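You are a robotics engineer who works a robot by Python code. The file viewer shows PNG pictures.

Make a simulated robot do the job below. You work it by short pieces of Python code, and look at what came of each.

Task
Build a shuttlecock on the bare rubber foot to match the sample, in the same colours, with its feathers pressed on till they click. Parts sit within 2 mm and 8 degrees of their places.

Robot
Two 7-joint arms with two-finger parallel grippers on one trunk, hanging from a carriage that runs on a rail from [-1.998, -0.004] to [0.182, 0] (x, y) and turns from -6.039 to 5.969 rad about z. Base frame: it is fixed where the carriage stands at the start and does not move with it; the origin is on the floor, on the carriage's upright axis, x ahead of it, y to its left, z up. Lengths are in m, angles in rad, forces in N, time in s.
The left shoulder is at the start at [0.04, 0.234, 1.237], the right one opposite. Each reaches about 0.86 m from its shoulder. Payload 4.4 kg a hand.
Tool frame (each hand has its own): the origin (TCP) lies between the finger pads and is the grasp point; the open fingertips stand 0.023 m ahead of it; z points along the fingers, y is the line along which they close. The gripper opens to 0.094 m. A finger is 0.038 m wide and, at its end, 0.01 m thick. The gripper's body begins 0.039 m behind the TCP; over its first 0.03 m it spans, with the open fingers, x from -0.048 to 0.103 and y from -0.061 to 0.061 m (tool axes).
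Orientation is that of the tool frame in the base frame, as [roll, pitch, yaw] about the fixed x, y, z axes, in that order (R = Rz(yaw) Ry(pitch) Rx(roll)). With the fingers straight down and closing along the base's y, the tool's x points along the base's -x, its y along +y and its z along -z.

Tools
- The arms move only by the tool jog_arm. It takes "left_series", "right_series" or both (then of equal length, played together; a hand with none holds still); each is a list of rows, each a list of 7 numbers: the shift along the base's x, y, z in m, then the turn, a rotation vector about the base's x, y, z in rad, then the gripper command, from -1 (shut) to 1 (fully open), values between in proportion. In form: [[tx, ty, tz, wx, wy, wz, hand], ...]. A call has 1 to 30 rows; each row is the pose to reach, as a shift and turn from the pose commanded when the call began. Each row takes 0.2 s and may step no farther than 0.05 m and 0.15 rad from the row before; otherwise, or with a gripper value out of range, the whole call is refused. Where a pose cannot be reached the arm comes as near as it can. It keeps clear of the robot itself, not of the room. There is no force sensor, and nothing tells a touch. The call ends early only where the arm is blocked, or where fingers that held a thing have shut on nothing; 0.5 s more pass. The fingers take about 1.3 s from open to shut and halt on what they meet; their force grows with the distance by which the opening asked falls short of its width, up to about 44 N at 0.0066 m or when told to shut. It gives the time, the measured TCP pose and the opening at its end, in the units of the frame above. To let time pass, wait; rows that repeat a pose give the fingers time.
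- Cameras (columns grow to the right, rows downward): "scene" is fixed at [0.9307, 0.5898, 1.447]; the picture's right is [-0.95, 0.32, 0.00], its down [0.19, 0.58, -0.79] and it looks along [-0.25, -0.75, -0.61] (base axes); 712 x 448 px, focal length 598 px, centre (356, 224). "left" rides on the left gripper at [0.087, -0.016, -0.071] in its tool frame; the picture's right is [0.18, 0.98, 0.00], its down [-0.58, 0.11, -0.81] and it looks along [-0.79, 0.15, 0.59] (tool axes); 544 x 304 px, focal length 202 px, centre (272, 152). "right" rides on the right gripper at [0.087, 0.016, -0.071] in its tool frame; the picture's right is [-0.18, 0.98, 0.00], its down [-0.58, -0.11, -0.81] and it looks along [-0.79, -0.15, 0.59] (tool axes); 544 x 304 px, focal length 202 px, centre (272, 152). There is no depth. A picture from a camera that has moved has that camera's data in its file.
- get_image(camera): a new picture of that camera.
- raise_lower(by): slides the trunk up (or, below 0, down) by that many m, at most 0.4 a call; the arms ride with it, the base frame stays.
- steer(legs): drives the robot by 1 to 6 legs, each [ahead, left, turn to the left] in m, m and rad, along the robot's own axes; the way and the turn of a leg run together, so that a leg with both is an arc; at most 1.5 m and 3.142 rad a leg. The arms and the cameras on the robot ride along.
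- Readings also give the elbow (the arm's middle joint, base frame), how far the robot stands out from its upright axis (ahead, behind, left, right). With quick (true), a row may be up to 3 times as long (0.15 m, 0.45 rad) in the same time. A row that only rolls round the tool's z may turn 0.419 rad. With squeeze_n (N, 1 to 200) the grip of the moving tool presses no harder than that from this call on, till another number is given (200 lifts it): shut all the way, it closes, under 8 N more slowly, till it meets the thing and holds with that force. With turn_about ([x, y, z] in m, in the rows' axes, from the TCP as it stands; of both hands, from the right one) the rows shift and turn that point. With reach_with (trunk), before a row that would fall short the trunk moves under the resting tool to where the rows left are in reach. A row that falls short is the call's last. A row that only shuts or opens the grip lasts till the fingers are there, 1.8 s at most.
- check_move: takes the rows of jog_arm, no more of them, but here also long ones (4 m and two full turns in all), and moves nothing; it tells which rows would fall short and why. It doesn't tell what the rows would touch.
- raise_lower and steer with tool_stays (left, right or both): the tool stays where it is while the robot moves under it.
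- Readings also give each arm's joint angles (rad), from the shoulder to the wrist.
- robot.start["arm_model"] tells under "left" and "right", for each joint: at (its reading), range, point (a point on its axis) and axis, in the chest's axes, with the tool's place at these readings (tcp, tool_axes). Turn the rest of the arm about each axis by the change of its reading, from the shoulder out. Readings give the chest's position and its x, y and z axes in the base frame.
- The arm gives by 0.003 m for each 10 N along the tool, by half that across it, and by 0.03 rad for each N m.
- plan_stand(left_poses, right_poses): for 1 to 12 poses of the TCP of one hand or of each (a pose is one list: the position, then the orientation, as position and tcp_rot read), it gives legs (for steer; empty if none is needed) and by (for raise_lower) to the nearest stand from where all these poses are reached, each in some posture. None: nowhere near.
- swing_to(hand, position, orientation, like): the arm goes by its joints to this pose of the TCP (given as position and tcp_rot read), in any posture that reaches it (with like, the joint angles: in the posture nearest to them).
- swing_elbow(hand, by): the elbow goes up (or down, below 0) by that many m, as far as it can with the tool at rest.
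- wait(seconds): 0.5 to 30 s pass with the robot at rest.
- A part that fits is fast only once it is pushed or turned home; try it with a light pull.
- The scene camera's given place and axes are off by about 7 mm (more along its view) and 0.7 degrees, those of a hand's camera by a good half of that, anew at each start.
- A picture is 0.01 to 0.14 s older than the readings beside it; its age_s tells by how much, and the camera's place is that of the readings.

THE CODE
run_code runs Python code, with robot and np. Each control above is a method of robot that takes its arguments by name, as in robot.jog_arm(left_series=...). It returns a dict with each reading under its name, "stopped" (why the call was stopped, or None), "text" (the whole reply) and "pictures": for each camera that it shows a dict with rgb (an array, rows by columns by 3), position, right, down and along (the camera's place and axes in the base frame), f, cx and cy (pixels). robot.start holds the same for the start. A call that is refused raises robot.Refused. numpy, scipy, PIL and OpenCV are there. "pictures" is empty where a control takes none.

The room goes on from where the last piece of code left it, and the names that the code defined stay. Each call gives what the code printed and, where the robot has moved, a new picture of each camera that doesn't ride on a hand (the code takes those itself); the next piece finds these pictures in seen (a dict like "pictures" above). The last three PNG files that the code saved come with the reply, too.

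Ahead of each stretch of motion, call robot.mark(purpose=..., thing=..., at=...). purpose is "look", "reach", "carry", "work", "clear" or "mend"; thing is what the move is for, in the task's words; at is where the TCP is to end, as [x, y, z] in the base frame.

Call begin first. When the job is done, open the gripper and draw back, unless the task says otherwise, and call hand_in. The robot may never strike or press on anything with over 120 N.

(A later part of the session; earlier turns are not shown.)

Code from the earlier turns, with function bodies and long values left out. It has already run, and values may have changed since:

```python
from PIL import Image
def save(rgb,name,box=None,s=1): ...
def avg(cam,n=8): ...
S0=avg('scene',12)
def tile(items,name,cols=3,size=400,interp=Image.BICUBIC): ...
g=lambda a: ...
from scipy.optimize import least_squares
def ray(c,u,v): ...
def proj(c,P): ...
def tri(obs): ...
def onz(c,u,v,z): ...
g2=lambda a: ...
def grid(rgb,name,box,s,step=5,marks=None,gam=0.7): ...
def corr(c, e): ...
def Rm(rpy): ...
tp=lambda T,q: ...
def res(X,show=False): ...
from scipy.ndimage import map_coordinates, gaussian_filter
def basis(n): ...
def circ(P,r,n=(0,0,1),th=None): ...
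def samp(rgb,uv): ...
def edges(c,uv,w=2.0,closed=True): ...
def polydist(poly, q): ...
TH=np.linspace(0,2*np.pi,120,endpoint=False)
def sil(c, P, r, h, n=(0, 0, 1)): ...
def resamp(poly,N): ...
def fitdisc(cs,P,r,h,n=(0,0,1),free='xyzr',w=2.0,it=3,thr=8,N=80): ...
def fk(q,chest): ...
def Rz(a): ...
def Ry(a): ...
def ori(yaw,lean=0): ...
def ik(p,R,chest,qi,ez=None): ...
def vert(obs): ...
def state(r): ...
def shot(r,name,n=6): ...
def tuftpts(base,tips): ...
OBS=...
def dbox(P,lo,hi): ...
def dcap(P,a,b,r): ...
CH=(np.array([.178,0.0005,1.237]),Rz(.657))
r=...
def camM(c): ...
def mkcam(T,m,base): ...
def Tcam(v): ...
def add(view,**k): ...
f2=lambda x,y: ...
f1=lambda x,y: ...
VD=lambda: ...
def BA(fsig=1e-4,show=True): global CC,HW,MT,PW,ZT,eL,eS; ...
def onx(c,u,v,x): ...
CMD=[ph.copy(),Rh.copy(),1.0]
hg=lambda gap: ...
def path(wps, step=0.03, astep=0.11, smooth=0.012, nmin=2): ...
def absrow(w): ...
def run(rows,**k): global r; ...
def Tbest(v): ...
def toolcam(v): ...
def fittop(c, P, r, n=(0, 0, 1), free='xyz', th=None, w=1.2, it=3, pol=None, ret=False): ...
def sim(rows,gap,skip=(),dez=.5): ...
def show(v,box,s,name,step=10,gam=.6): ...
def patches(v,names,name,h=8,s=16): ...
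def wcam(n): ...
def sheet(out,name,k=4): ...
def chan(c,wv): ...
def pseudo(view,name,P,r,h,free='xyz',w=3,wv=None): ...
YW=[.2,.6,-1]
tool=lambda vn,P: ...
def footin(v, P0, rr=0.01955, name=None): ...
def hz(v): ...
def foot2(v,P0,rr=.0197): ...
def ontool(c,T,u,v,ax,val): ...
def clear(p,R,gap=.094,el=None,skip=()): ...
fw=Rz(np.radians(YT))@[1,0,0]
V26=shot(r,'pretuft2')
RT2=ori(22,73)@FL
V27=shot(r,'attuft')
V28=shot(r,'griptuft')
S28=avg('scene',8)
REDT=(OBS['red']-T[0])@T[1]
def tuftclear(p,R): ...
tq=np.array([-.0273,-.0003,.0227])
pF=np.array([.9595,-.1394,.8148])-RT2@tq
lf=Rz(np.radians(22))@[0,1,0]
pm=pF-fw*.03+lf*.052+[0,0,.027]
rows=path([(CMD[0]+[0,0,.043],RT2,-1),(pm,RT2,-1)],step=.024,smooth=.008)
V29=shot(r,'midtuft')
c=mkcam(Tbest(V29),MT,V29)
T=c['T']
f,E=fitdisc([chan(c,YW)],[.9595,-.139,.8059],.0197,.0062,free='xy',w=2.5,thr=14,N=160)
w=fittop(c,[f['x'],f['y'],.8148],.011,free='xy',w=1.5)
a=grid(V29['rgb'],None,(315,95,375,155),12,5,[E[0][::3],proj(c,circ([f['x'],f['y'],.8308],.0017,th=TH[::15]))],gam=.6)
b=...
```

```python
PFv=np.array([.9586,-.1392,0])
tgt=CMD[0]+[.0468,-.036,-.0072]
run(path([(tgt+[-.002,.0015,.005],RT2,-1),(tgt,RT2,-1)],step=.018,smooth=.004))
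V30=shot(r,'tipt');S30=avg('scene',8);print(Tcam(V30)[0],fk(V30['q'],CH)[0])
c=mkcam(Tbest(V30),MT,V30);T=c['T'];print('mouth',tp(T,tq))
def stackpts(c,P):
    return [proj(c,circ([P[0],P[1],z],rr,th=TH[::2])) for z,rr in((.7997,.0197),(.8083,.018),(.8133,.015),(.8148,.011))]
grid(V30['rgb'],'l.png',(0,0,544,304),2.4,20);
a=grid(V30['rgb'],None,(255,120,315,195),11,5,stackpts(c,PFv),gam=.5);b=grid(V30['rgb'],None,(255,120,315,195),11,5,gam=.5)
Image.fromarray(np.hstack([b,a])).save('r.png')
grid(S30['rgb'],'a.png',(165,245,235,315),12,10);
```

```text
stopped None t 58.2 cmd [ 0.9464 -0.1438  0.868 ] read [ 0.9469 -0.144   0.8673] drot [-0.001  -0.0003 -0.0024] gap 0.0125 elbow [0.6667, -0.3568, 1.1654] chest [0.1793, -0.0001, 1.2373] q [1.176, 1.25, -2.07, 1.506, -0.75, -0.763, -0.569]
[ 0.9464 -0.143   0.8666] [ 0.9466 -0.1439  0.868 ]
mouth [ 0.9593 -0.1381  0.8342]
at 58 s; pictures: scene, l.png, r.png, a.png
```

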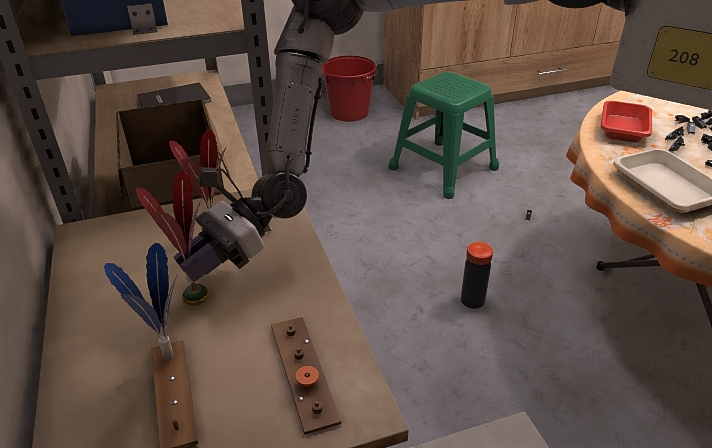

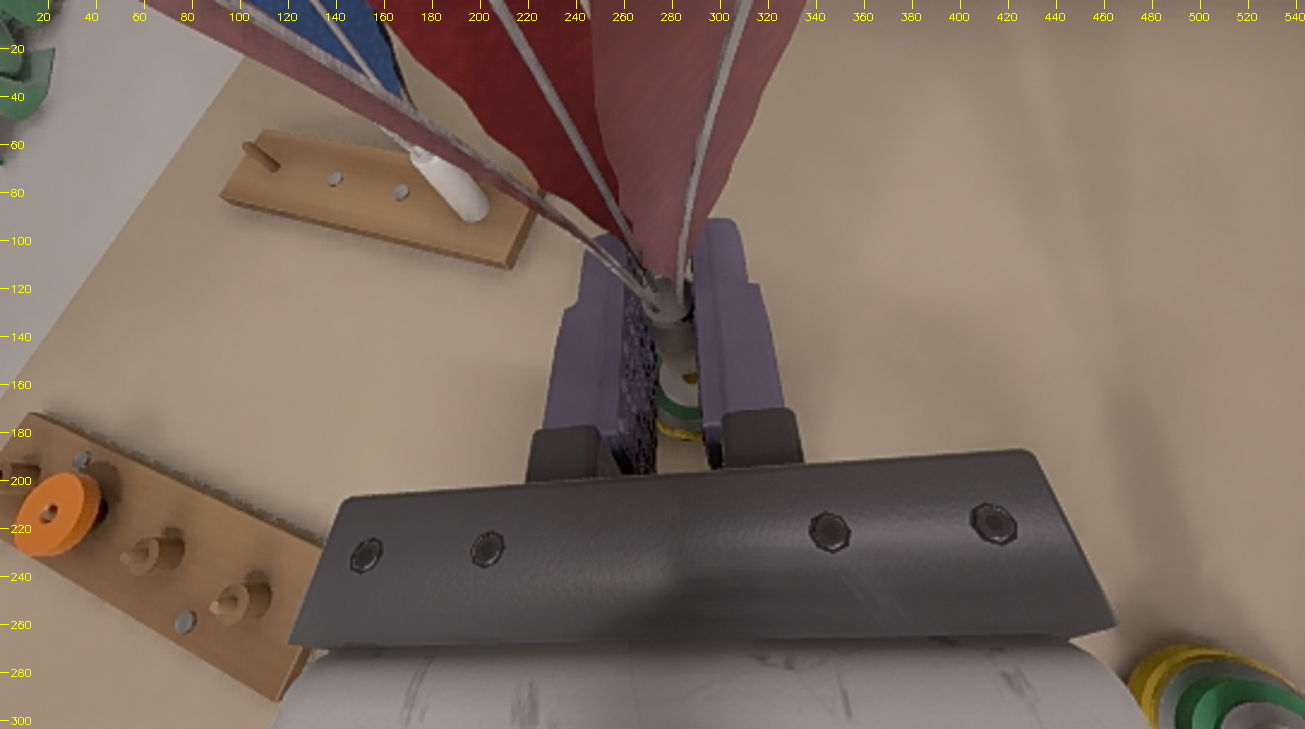

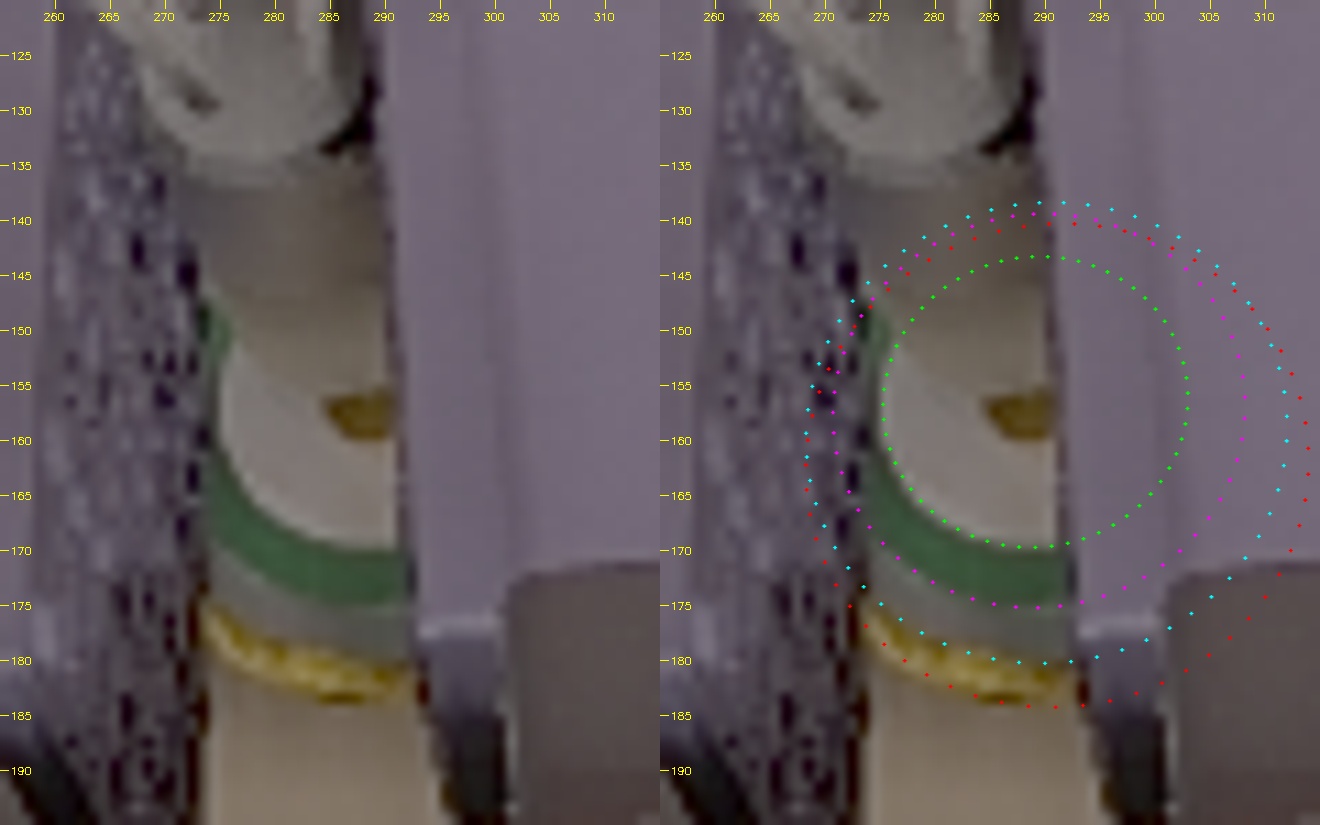

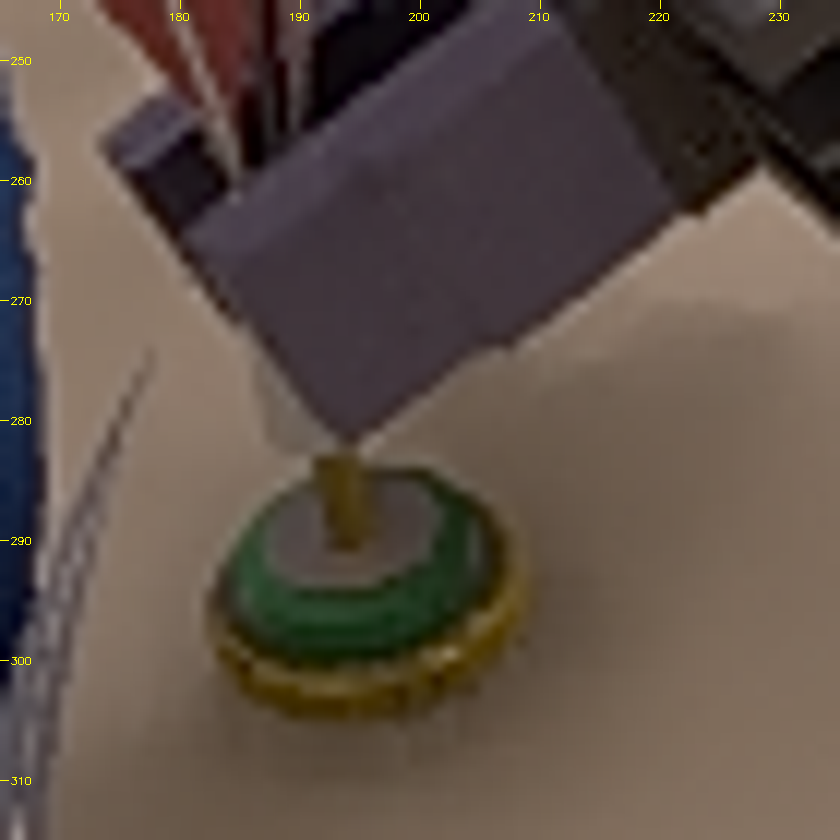

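```python
uv=proj(c,circ([.9586,-.1387,.8148],.011,th=TH));th=TH[(uv[:,0]<290)&(uv[:,1]>153)]
w30=fittop(c,[.9586,-.1387,.8148],.011,free='xy',th=th,w=1.5);print(w30)
mouth=tp(T,tq)-fw*.0002
d=np.array([w30['x']+.00012,w30['y']-.0002,0])-mouth*[1,1,0];print(d)
d=np.clip(d,-.0008,.0008)*.8
run([np.r_[d[:2],z,0,0,0,-1] for z in (-.001,-.003,-.0055,-.008,-.010)])
V31=shot(r,'int1');S31=avg('scene',8);print(Tcam(V31)[0],fk(V31['q'],CH)[0])
def look(V,S):
    c=mkcam(Tbest(V),MT,V);T=c['T'];m=tp(T,tq);print('mouth',m)
    a=grid(V['rgb'],None,(255,105,315,195),9,5,stackpts(c,m)+[proj(c,circ(m,.007,th=TH[::6])),proj(c,circ(m+[0,0,.0349],.007,th=TH[::6]))],gam=.5);b=grid(V['rgb'],None,(255,105,315,195),9,5,gam=.5)
    Image.fromarray(np.hstack([b,a])).save('r.png')
    grid(S['rgb'],'a.png',(130,160,250,315),6,10);
    grid((V28['rgb']+V['rgb'])/2,'l.png',(0,0,544,304),2,20);
look(V31,S31)
```

```text
{'x': 0.95853, 'y': -0.13886, 'z': 0.8148, 'r': 0.011, 'a': 0.0, 'b': 0.0, 'mad': 0.08118, 'n': 38.0}
[-0.0004 -0.0008  0.    ]
stopped None t 59.5 cmd [ 0.946  -0.1445  0.858 ] read [ 0.9463 -0.1433  0.8568] drot [-0.001  -0.0003 -0.0024] gap 0.0125 elbow [0.6674, -0.3537, 1.1617] chest [0.1793, 0.0001, 1.2373] q [1.15, 1.23, -2.068, 1.48, -0.766, -0.773, -0.541]
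[ 0.9457 -0.144   0.856 ] [ 0.9456 -0.1438  0.8571]
mouth [ 0.9586 -0.1383  0.8237]
at 60 s; pictures: scene, r.png, a.png, l.png
```

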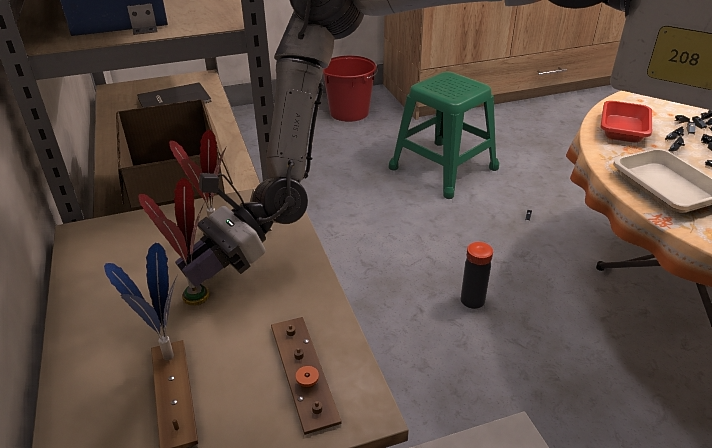

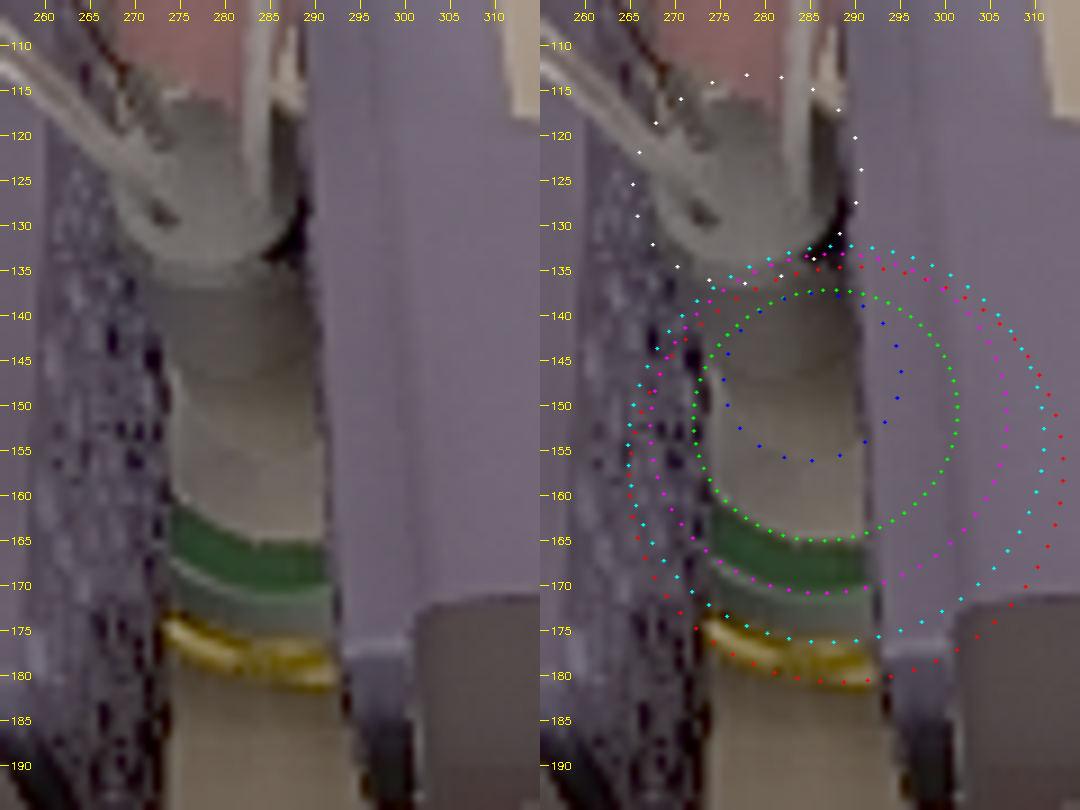

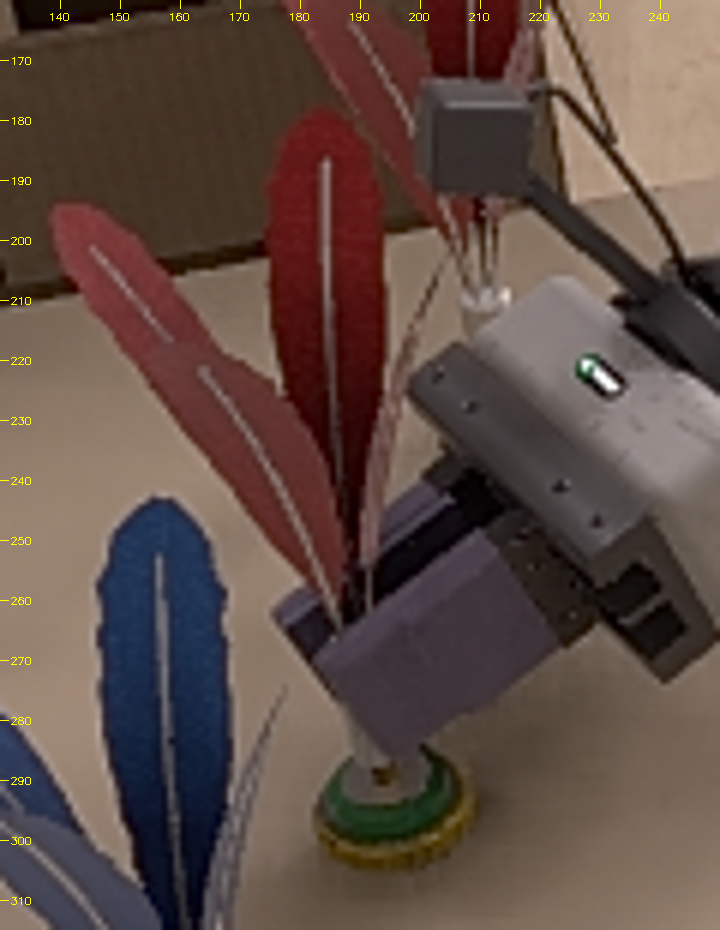

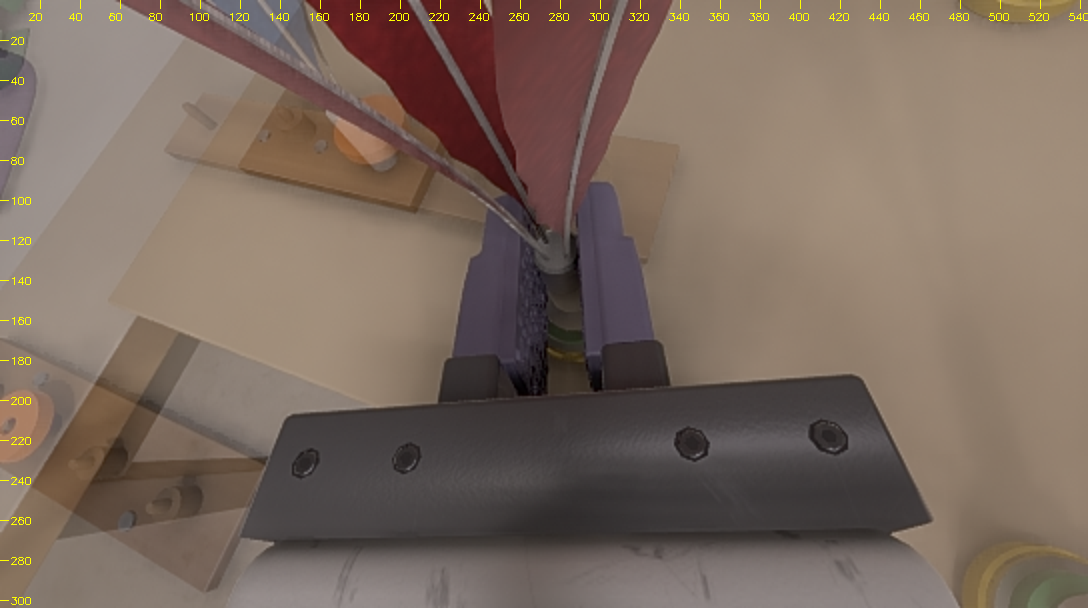

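```python
robot.mark(purpose='work',thing='red feathers',at=[CMD[0][0],CMD[0][1],0.848])
run([[0,-.0002,z,0,0,0,-1] for z in (-.003,-.006,-.008,-.010,-.0115,-.013)])
V32=shot(r,'press1');S32=avg('scene',8);print(Tcam(V32)[0],fk(V32['q'],CH)[0],hz(V32),hz(V28))
look(V32,S32)
```

```text
stopped None t 60.9 cmd [ 0.946  -0.1447  0.845 ] read [ 0.947  -0.1434  0.8466] drot [-0.0001 -0.001  -0.0015] gap 0.0125 elbow [0.6678, -0.3477, 1.1559] chest [0.1795, -0.0002, 1.2374] q [1.126, 1.21, -2.065, 1.452, -0.784, -0.785, -0.513]
[ 0.9458 -0.1448  0.8473] [ 0.9458 -0.1436  0.848 ] 0.8475780099238835 0.8319943269185384
mouth [ 0.9591 -0.1387  0.8142]
at 61 s; pictures: scene, r.png, a.png, l.png
```

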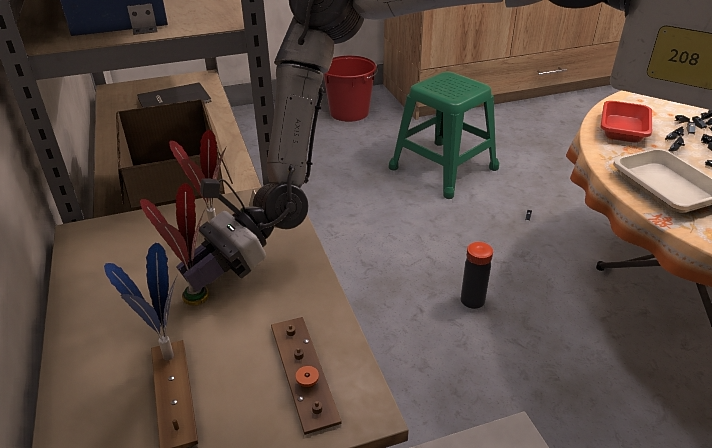

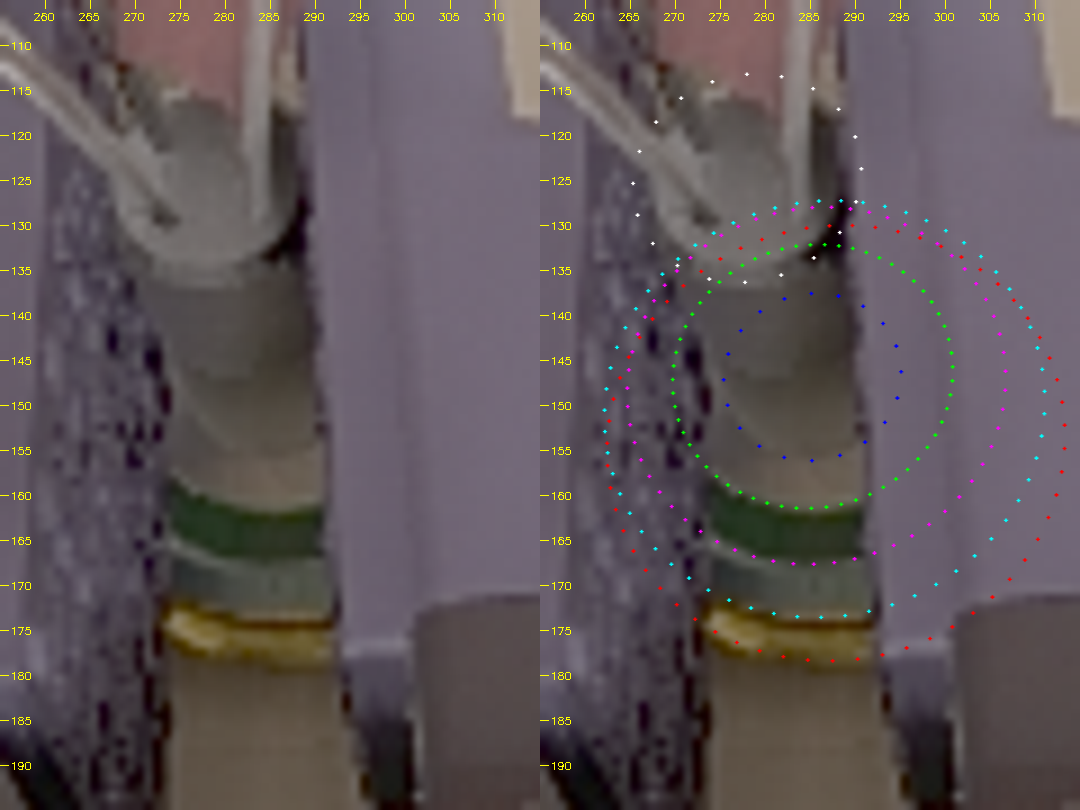

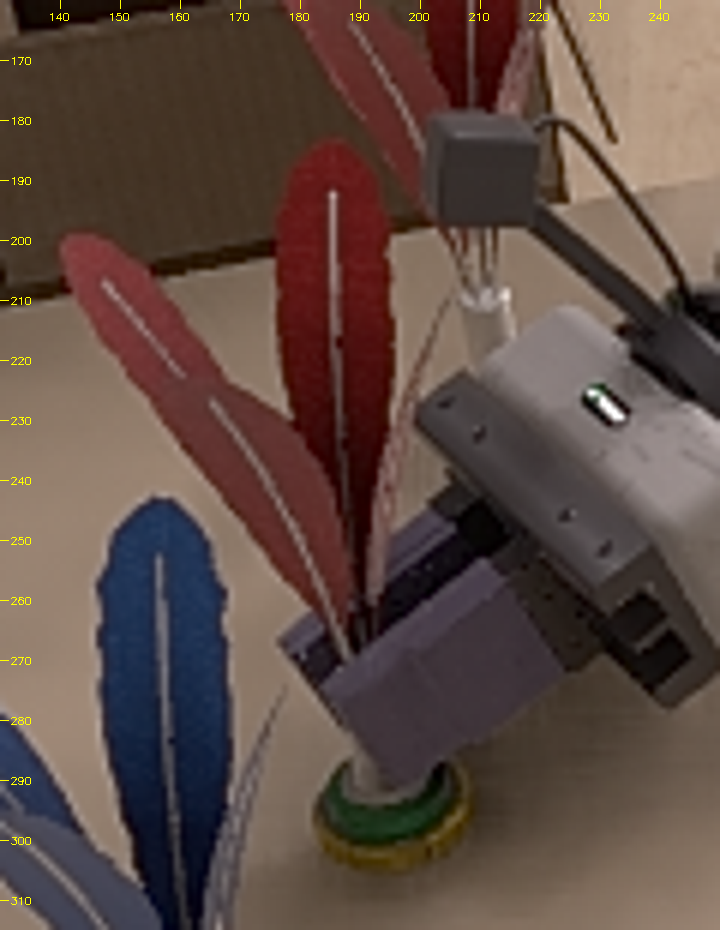

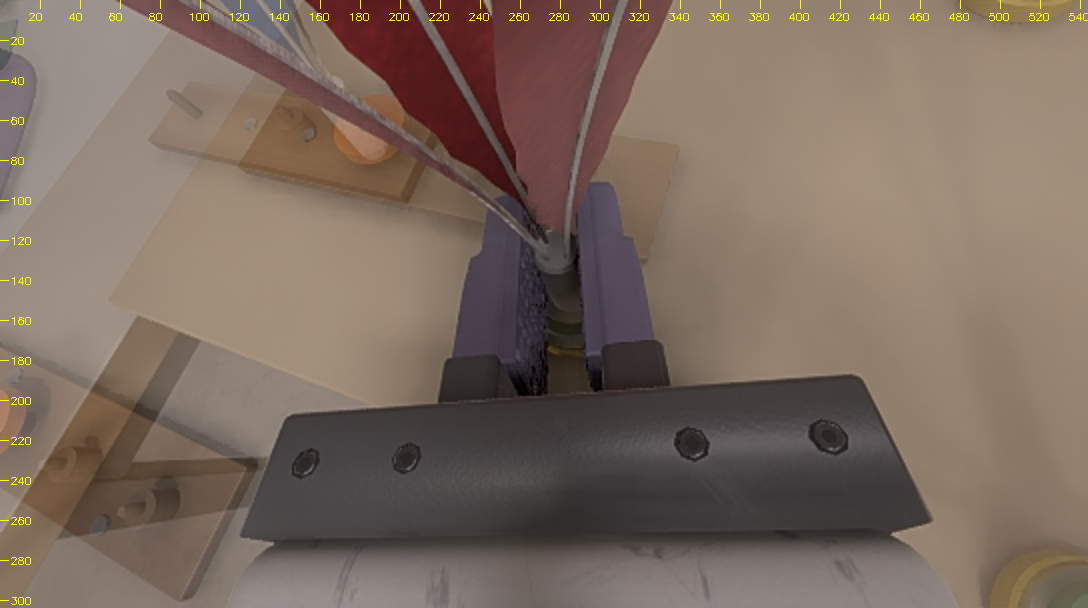

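```python
run([[0,0,z,0,0,0,-1] for z in (-.0012,-.0022)])
V33=shot(r,'press2');S33=avg('scene',8);print(Tcam(V33)[0],fk(V33['q'],CH)[0],hz(V33))
def shift(A,B,box):
    x0,y0,x1,y1=box;yy,xx=np.mgrid[y0:y1,x0:x1];uv=np.stack([xx+.5,yy+.5],-1).reshape(-1,2)
    a=gaussian_filter(A['rgb'],(.7,.7,0));b=gaussian_filter(B['rgb'],(.7,.7,0));ref=samp(a,uv)
    best=min((least_squares(lambda x:(samp(b,uv+x[:2])*x[2]-ref).ravel(),[0,s0,1.],loss='soft_l1',f_scale=3) for s0 in(0,-3,3)),key=lambda s:s.cost)
    return best.x
print('feather shift px 31->32',shift(S31,S32,(138,192,165,215)),'32->33',shift(S32,S33,(138,197,165,220)),'foot',shift(S32,S33,(181,296,210,307)))
look(V33,S33)
```

```text
stopped None t 61.4 cmd [ 0.946  -0.1447  0.8428] read [ 0.9473 -0.1435  0.8465] drot [ 0.002  -0.0045 -0.0044] gap 0.0125 elbow [0.6694, -0.3465, 1.1535] chest [0.1797, -0.0003, 1.2374] q [1.122, 1.21, -2.063, 1.452, -0.785, -0.789, -0.51]
[ 0.9461 -0.1448  0.8471] [ 0.9452 -0.1442  0.8474] 0.8472658385471982
feather shift px 31->32 [-1.8803  0.5657  0.9943] 32->33 [-0.0404  0.0008  1.0002] foot [-0.1598  0.0619  0.983 ]
mouth [ 0.9595 -0.1387  0.8141]
at 61 s; pictures: scene, r.png, a.png, l.png
```

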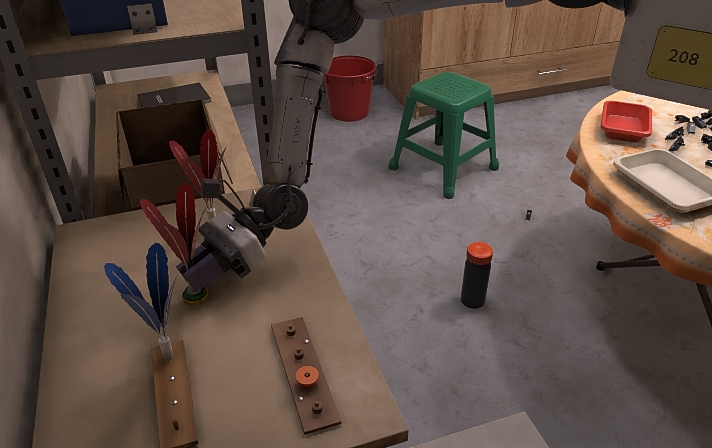

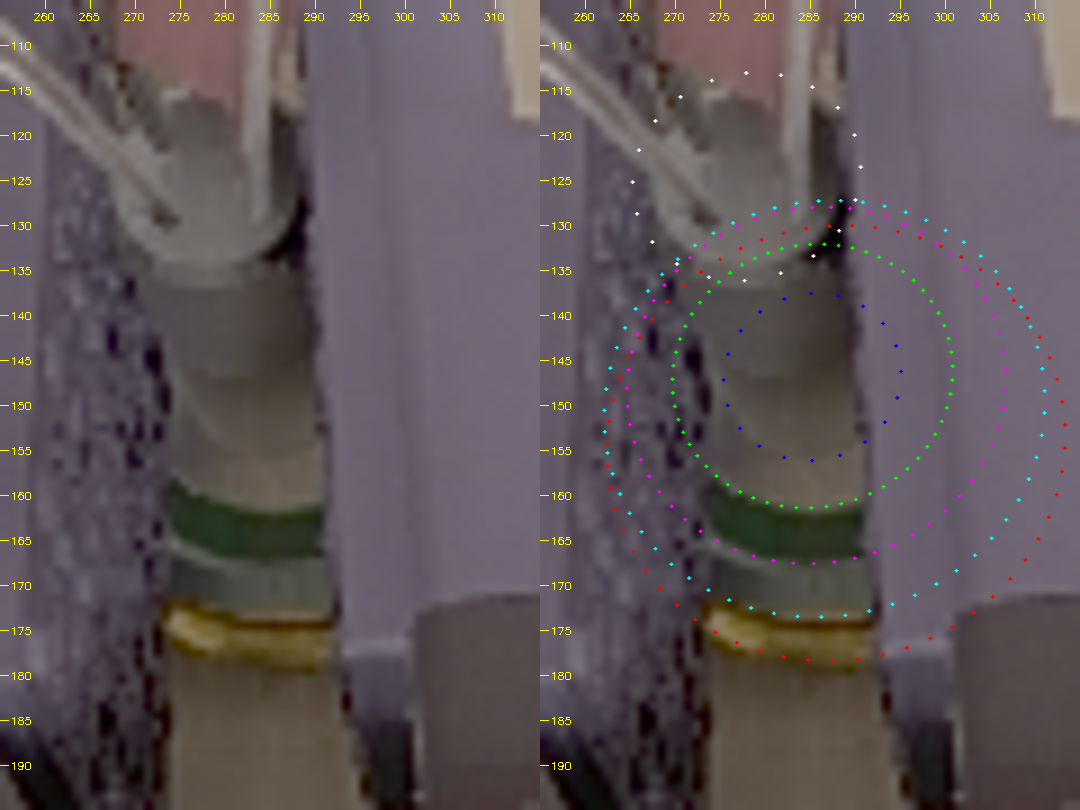

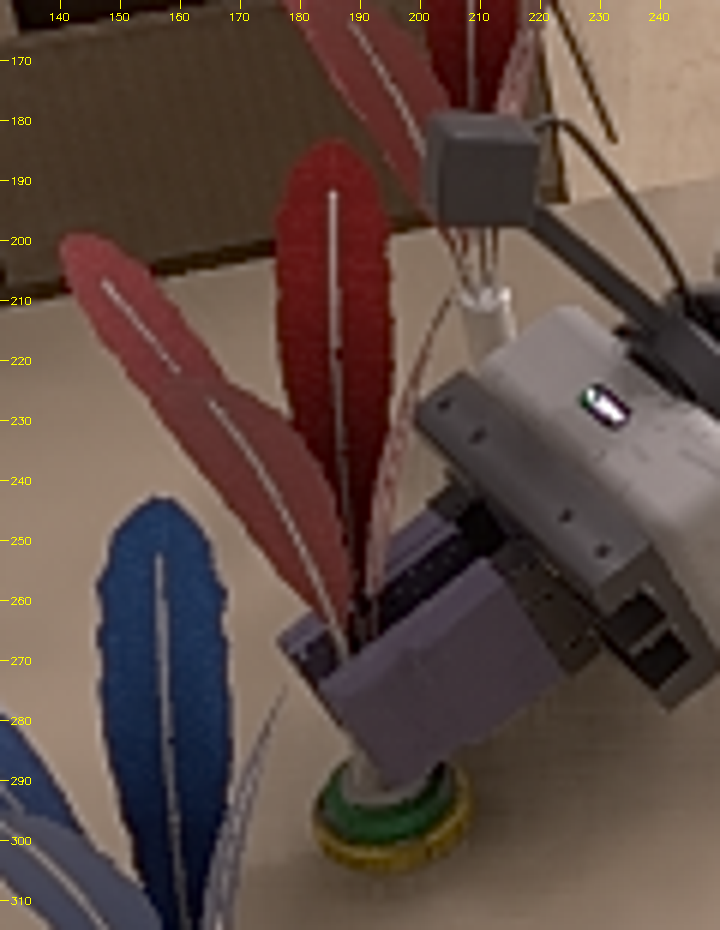

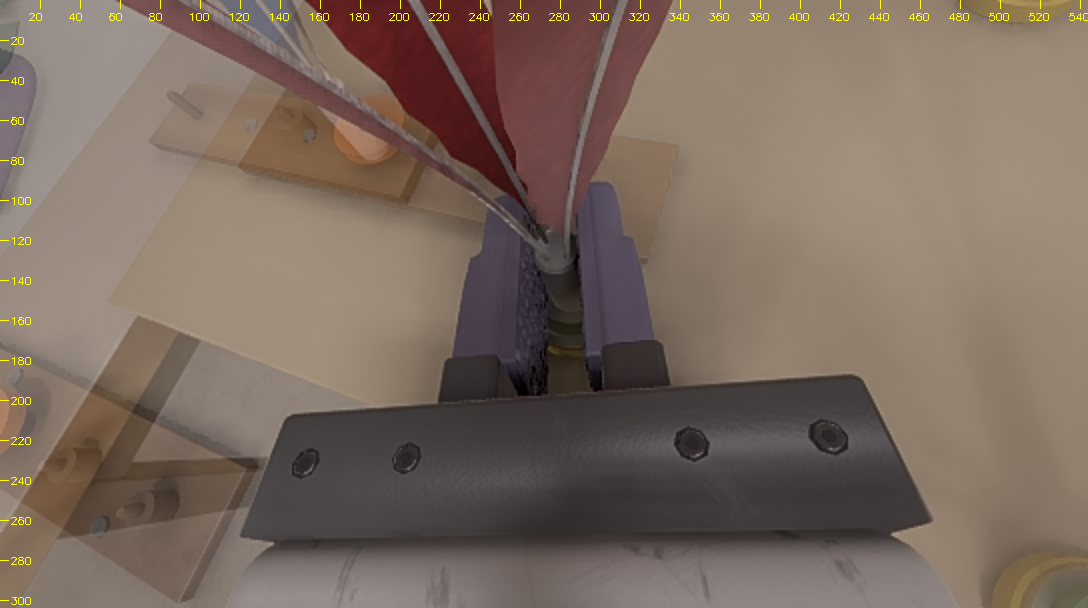

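```python
robot.mark(purpose='work',thing='red feathers',at=(CMD[0]+[0,0,.012]).tolist())
run([[0,0,z,0,0,0,-1] for z in (.004,.008,.012)])
V34=shot(r,'pull');S34=avg('scene',8);print(Tcam(V34)[0],fk(V34['q'],CH)[0],hz(V34))
print('foot shift in scene',shift(S33,S34,(181,296,210,307)),'in hand',shift(V33,V34,(275,158,290,182)))
look(V34,S34)
Image.fromarray(np.hstack([grid(S['rgb'],None,(170,260,225,315),11,5) for S in (S33,S34)])).save('a.png')
```

```text
stopped None t 62.4 cmd [ 0.946  -0.1447  0.8548] read [ 0.9463 -0.1442  0.8545] drot [-0.0028  0.0033 -0.0054] gap 0.0125 elbow [0.6677, -0.3511, 1.1571] chest [0.1793, 0.0, 1.2372] q [1.138, 1.227, -2.058, 1.473, -0.77, -0.773, -0.538]
[ 0.9462 -0.1433  0.8535] [ 0.9459 -0.1443  0.855 ] 0.8546159235963446
foot shift in scene [-0.821  -3.5494  0.9094] in hand [0.1916 0.016  0.9148]
mouth [ 0.9588 -0.1385  0.8212]
at 62 s; pictures: scene, r.png, l.png, a.png
```

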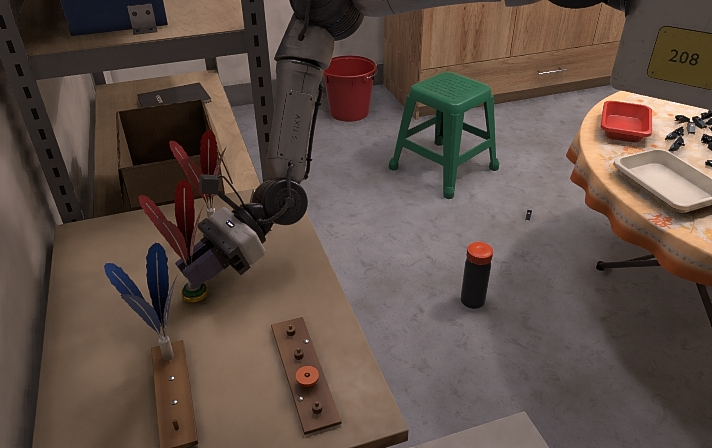

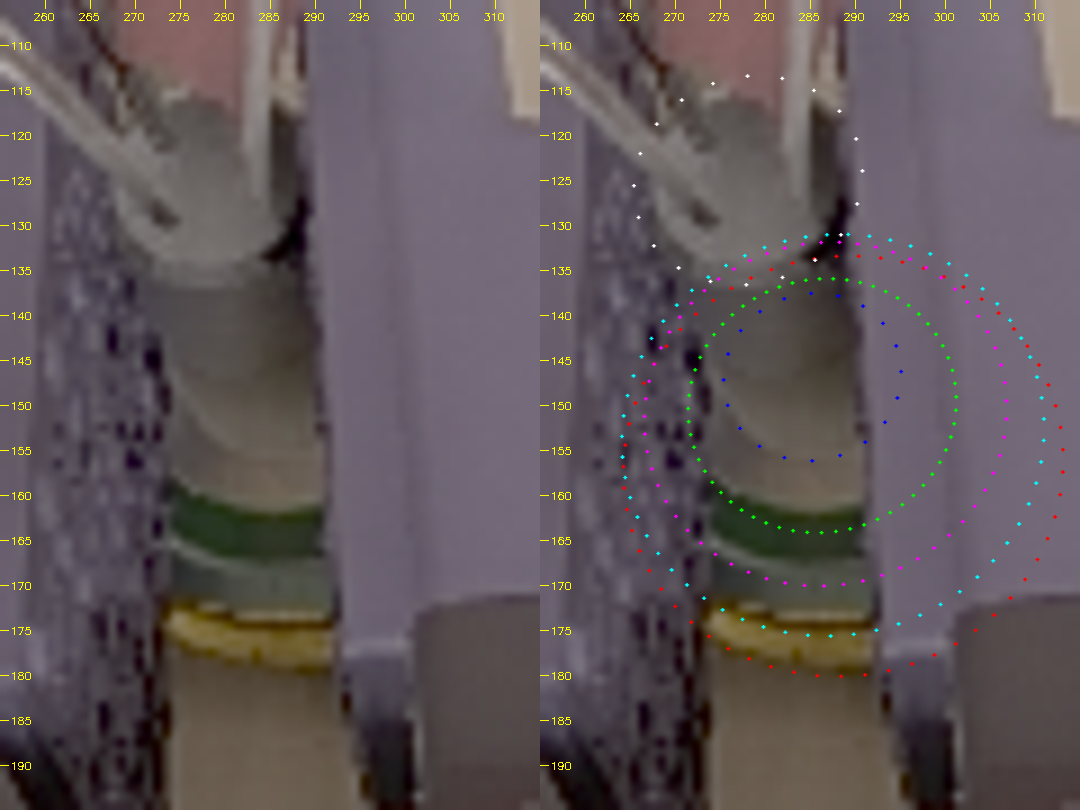

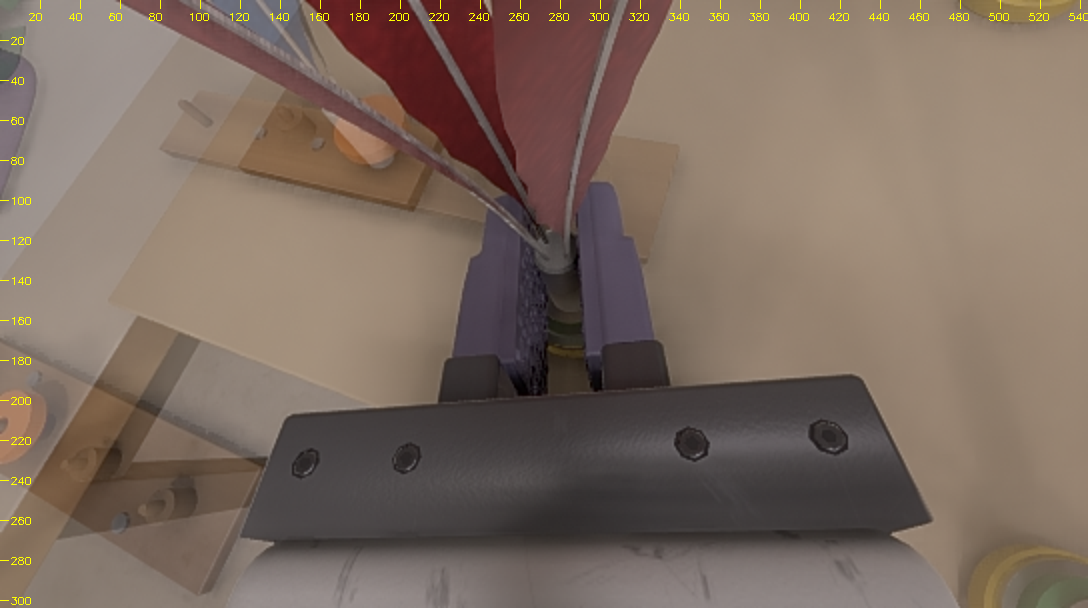

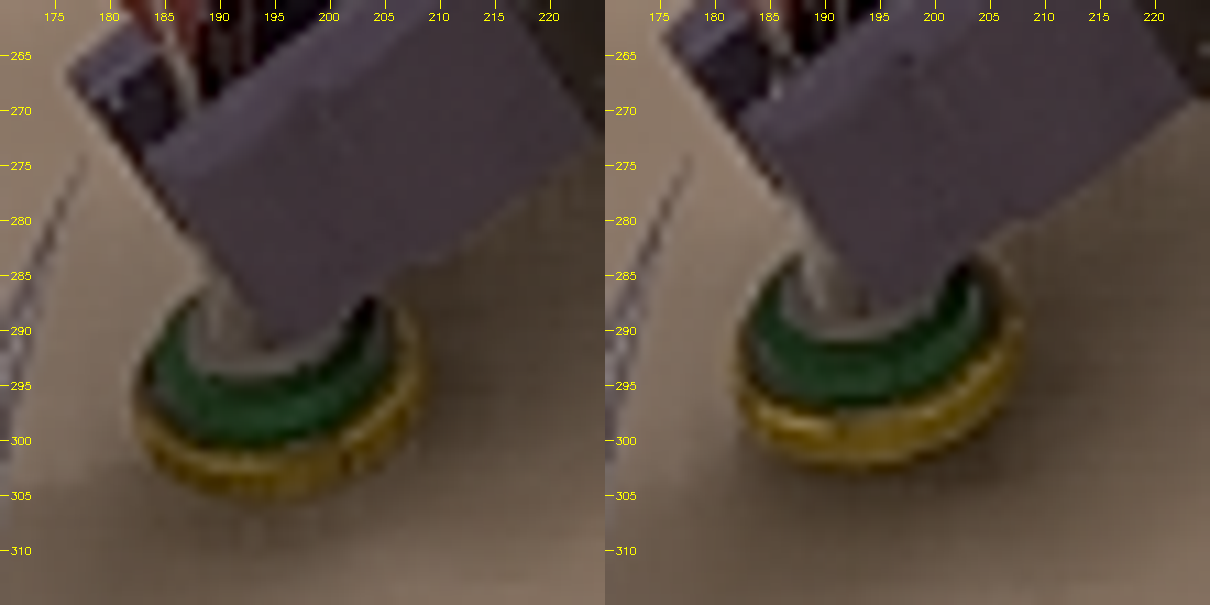

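```python
robot.mark(purpose='carry',thing='shuttlecock',at=[CMD[0][0],CMD[0][1],.8474])
run([[0,0,z,0,0,0,-1] for z in (-.004,-.0065,-.0075)])
T=state(r);OBS['red']=T[0]+REDT@T[1].T
G=hg(.045)
end=CMD[0]-fw*.045+[-.075,-.005,.035]
back=path([(CMD[0]-fw*.045+[0,0,.004],RT2,G),(end,RT2,1.0)],step=.02,smooth=.008)
back[:,6]=np.maximum(back[:,6],G)
rows=np.vstack([[0,0,0,0,0,0,G],back])
print([clear(*absrow(w),.047*(w[6]+1)) for w in rows])
robot.mark(purpose='clear',thing='shuttlecock',at=end.tolist())
if min(clear(*absrow(w),.047*(w[6]+1))[0] for w in rows)>.003:
    run(rows,squeeze_n=200)
V35=shot(r,'end');S35=avg('scene',10)
grid(V35['rgb'],'l.png',(0,0,544,304),2.4,20);
save(g(S35['rgb']),'a.png',(80,110,420,448),3.5)
tile([(g(S35['rgb']),214,222,22),(g(S35['rgb']),193,285,22)],'r.png',2,550)
```

```text
stopped None t 63.3 cmd [ 0.946  -0.1447  0.8473] read [ 0.9472 -0.1433  0.8484] drot [-0.002   0.0014 -0.0054] gap 0.0125 elbow [0.6699, -0.347, 1.1561] chest [0.1793, -0.0001, 1.2373] q [1.121, 1.213, -2.056, 1.454, -0.782, -0.782, -0.518]
[(0.0106, 'red/cam'), (0.0175, 'table/box'), (0.0193, 'table/box'), (0.0191, 'sign/body'), (0.0247, 'sign/body'), (0.0308, 'sign/body'), (0.0365, 'sign/f1'), (0.0371, 'sign/f1'), (0.0374, 'sign/f1')]
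stopped None t 66.1 cmd [ 0.8293 -0.1665  0.8823] read [ 0.8302 -0.1672  0.8827] drot [ 0.0037  0.0015 -0.002 ] gap 0.094 elbow [0.6267, -0.4135, 1.1896] chest [0.1793, 0.0, 1.2372] q [1.117, 1.438, -2.103, 1.909, -0.775, -0.991, -0.71]
at 66 s; pictures: scene, l.png, a.png, r.png
```

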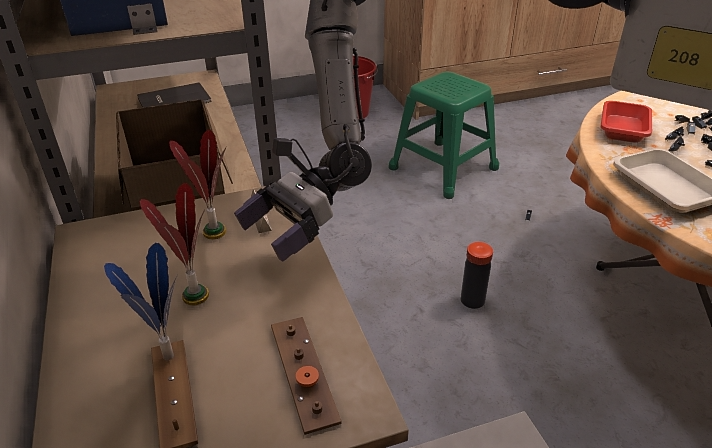

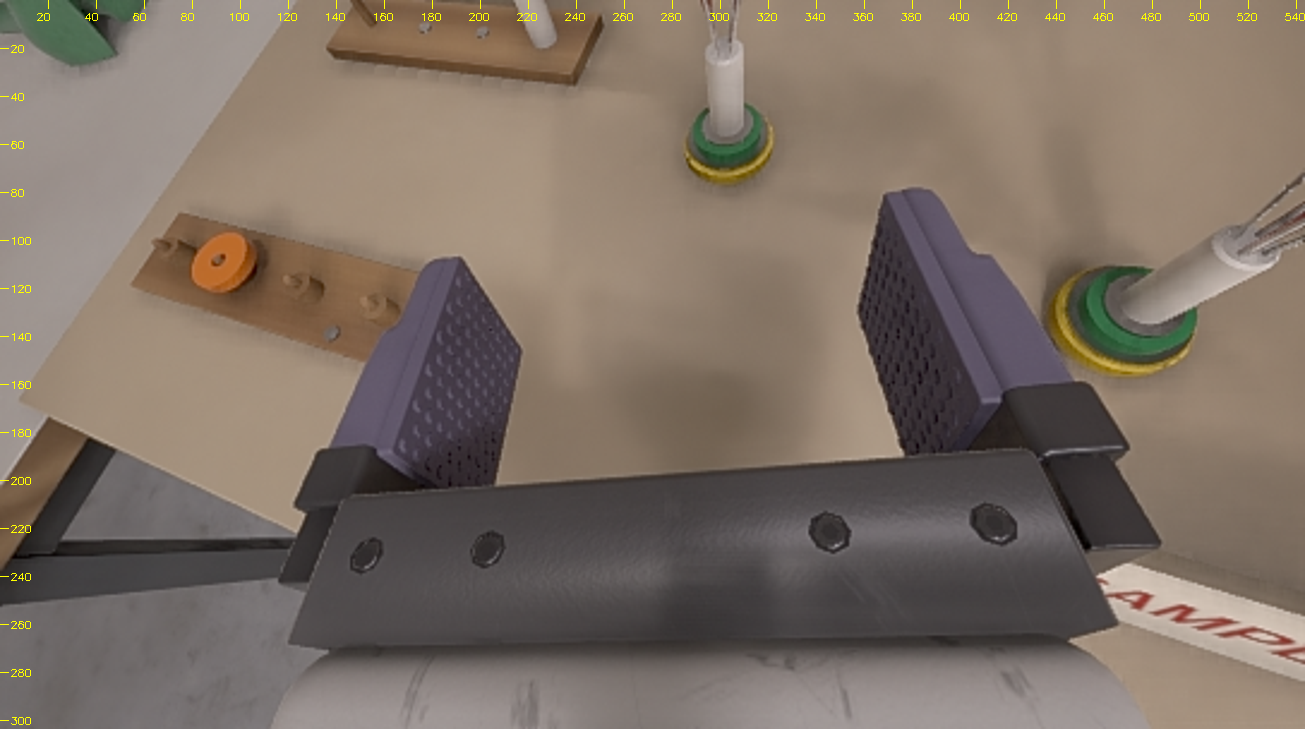

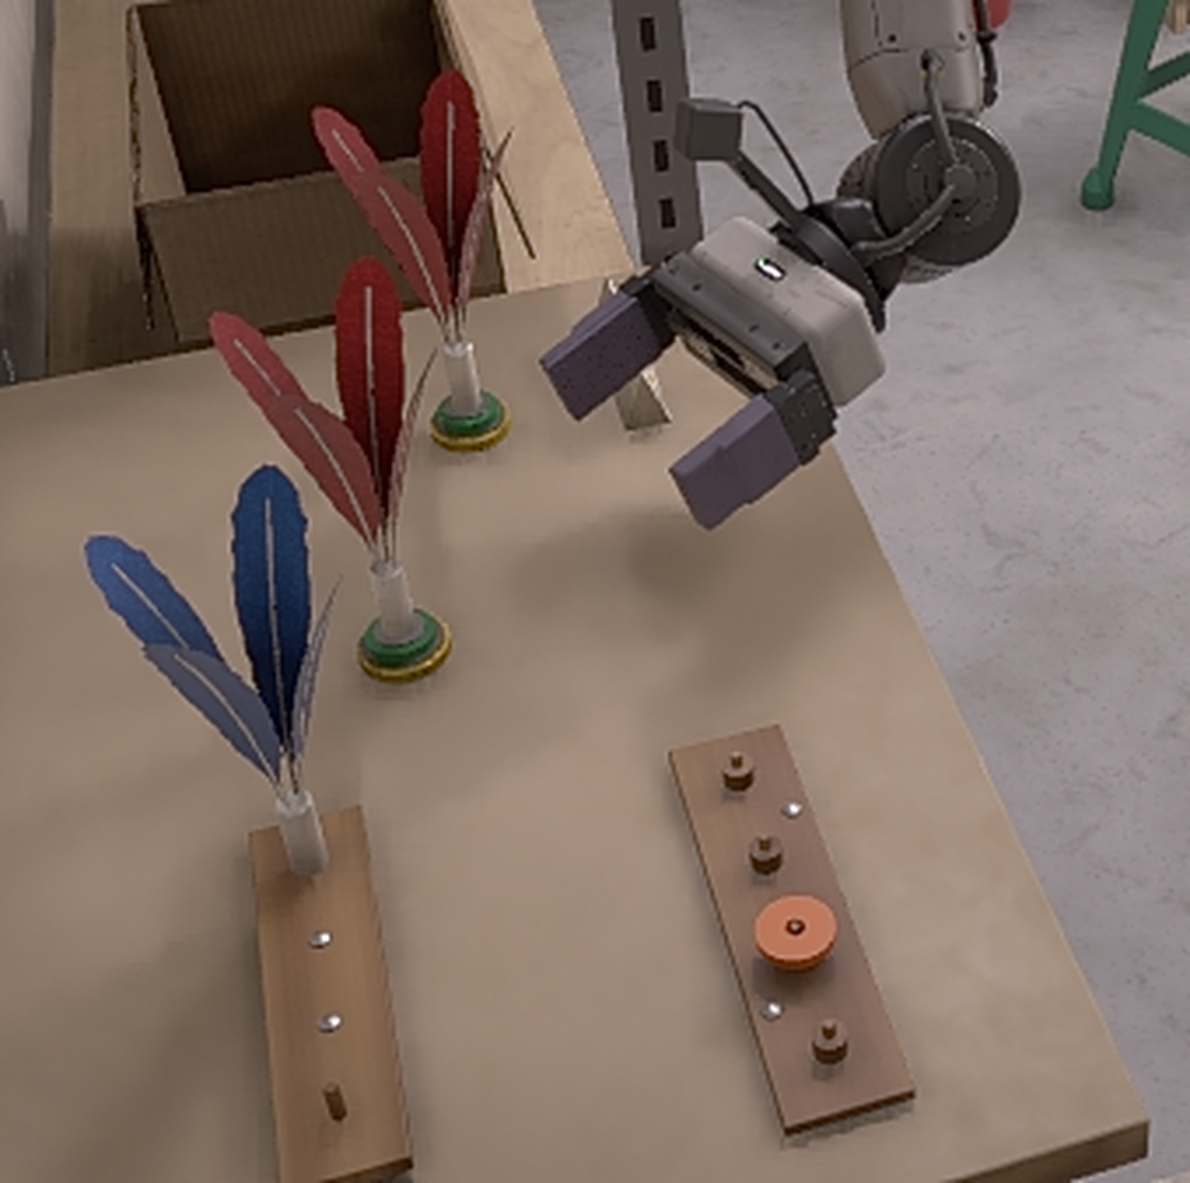

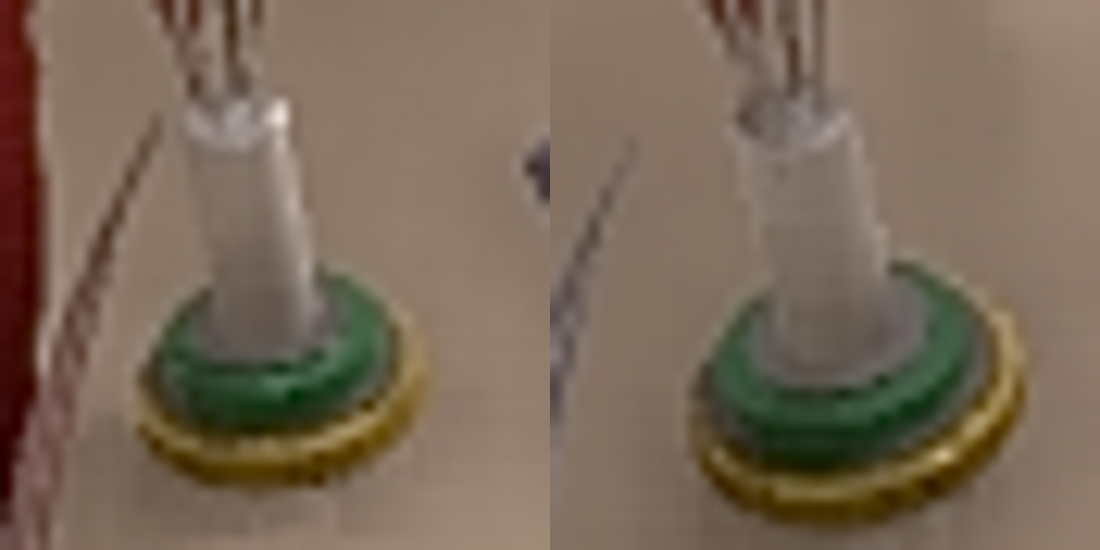

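```python
c=mkcam(Tbest(V35),MT,V35);out=[]
for nm,P,box in (('built',[.959,-.139],(265,5,345,85)),('sample',[.909,-.292],(430,70,540,180))):
    f,E=fitdisc([chan(c,YW)],[P[0],P[1],.8059],.0197,.0062,free='xy',w=3,thr=14,N=160)
    w=fittop(c,[f['x'],f['y'],.8148],.011,free='xy',w=1.5)
    print(nm,'foot',f['x'],f['y'],'small washer',w['x'],w['y'])
    Q=[f['x'],f['y']]
    out.append(grid(V35['rgb'],None,box,660/(box[2]-box[0]),10,[q[::3] for q in stackpts(c,Q)]+[proj(c,circ([Q[0],Q[1],.8498],.007,th=TH[::10]))],gam=.7))
Image.fromarray(np.hstack(out)).save('a.png')
```

```text
built foot 0.95956 -0.13861 small washer 0.9591 -0.13898
sample foot 0.90848 -0.29292 small washer 0.90849 -0.29264
at 66 s; pictures: a.png
```

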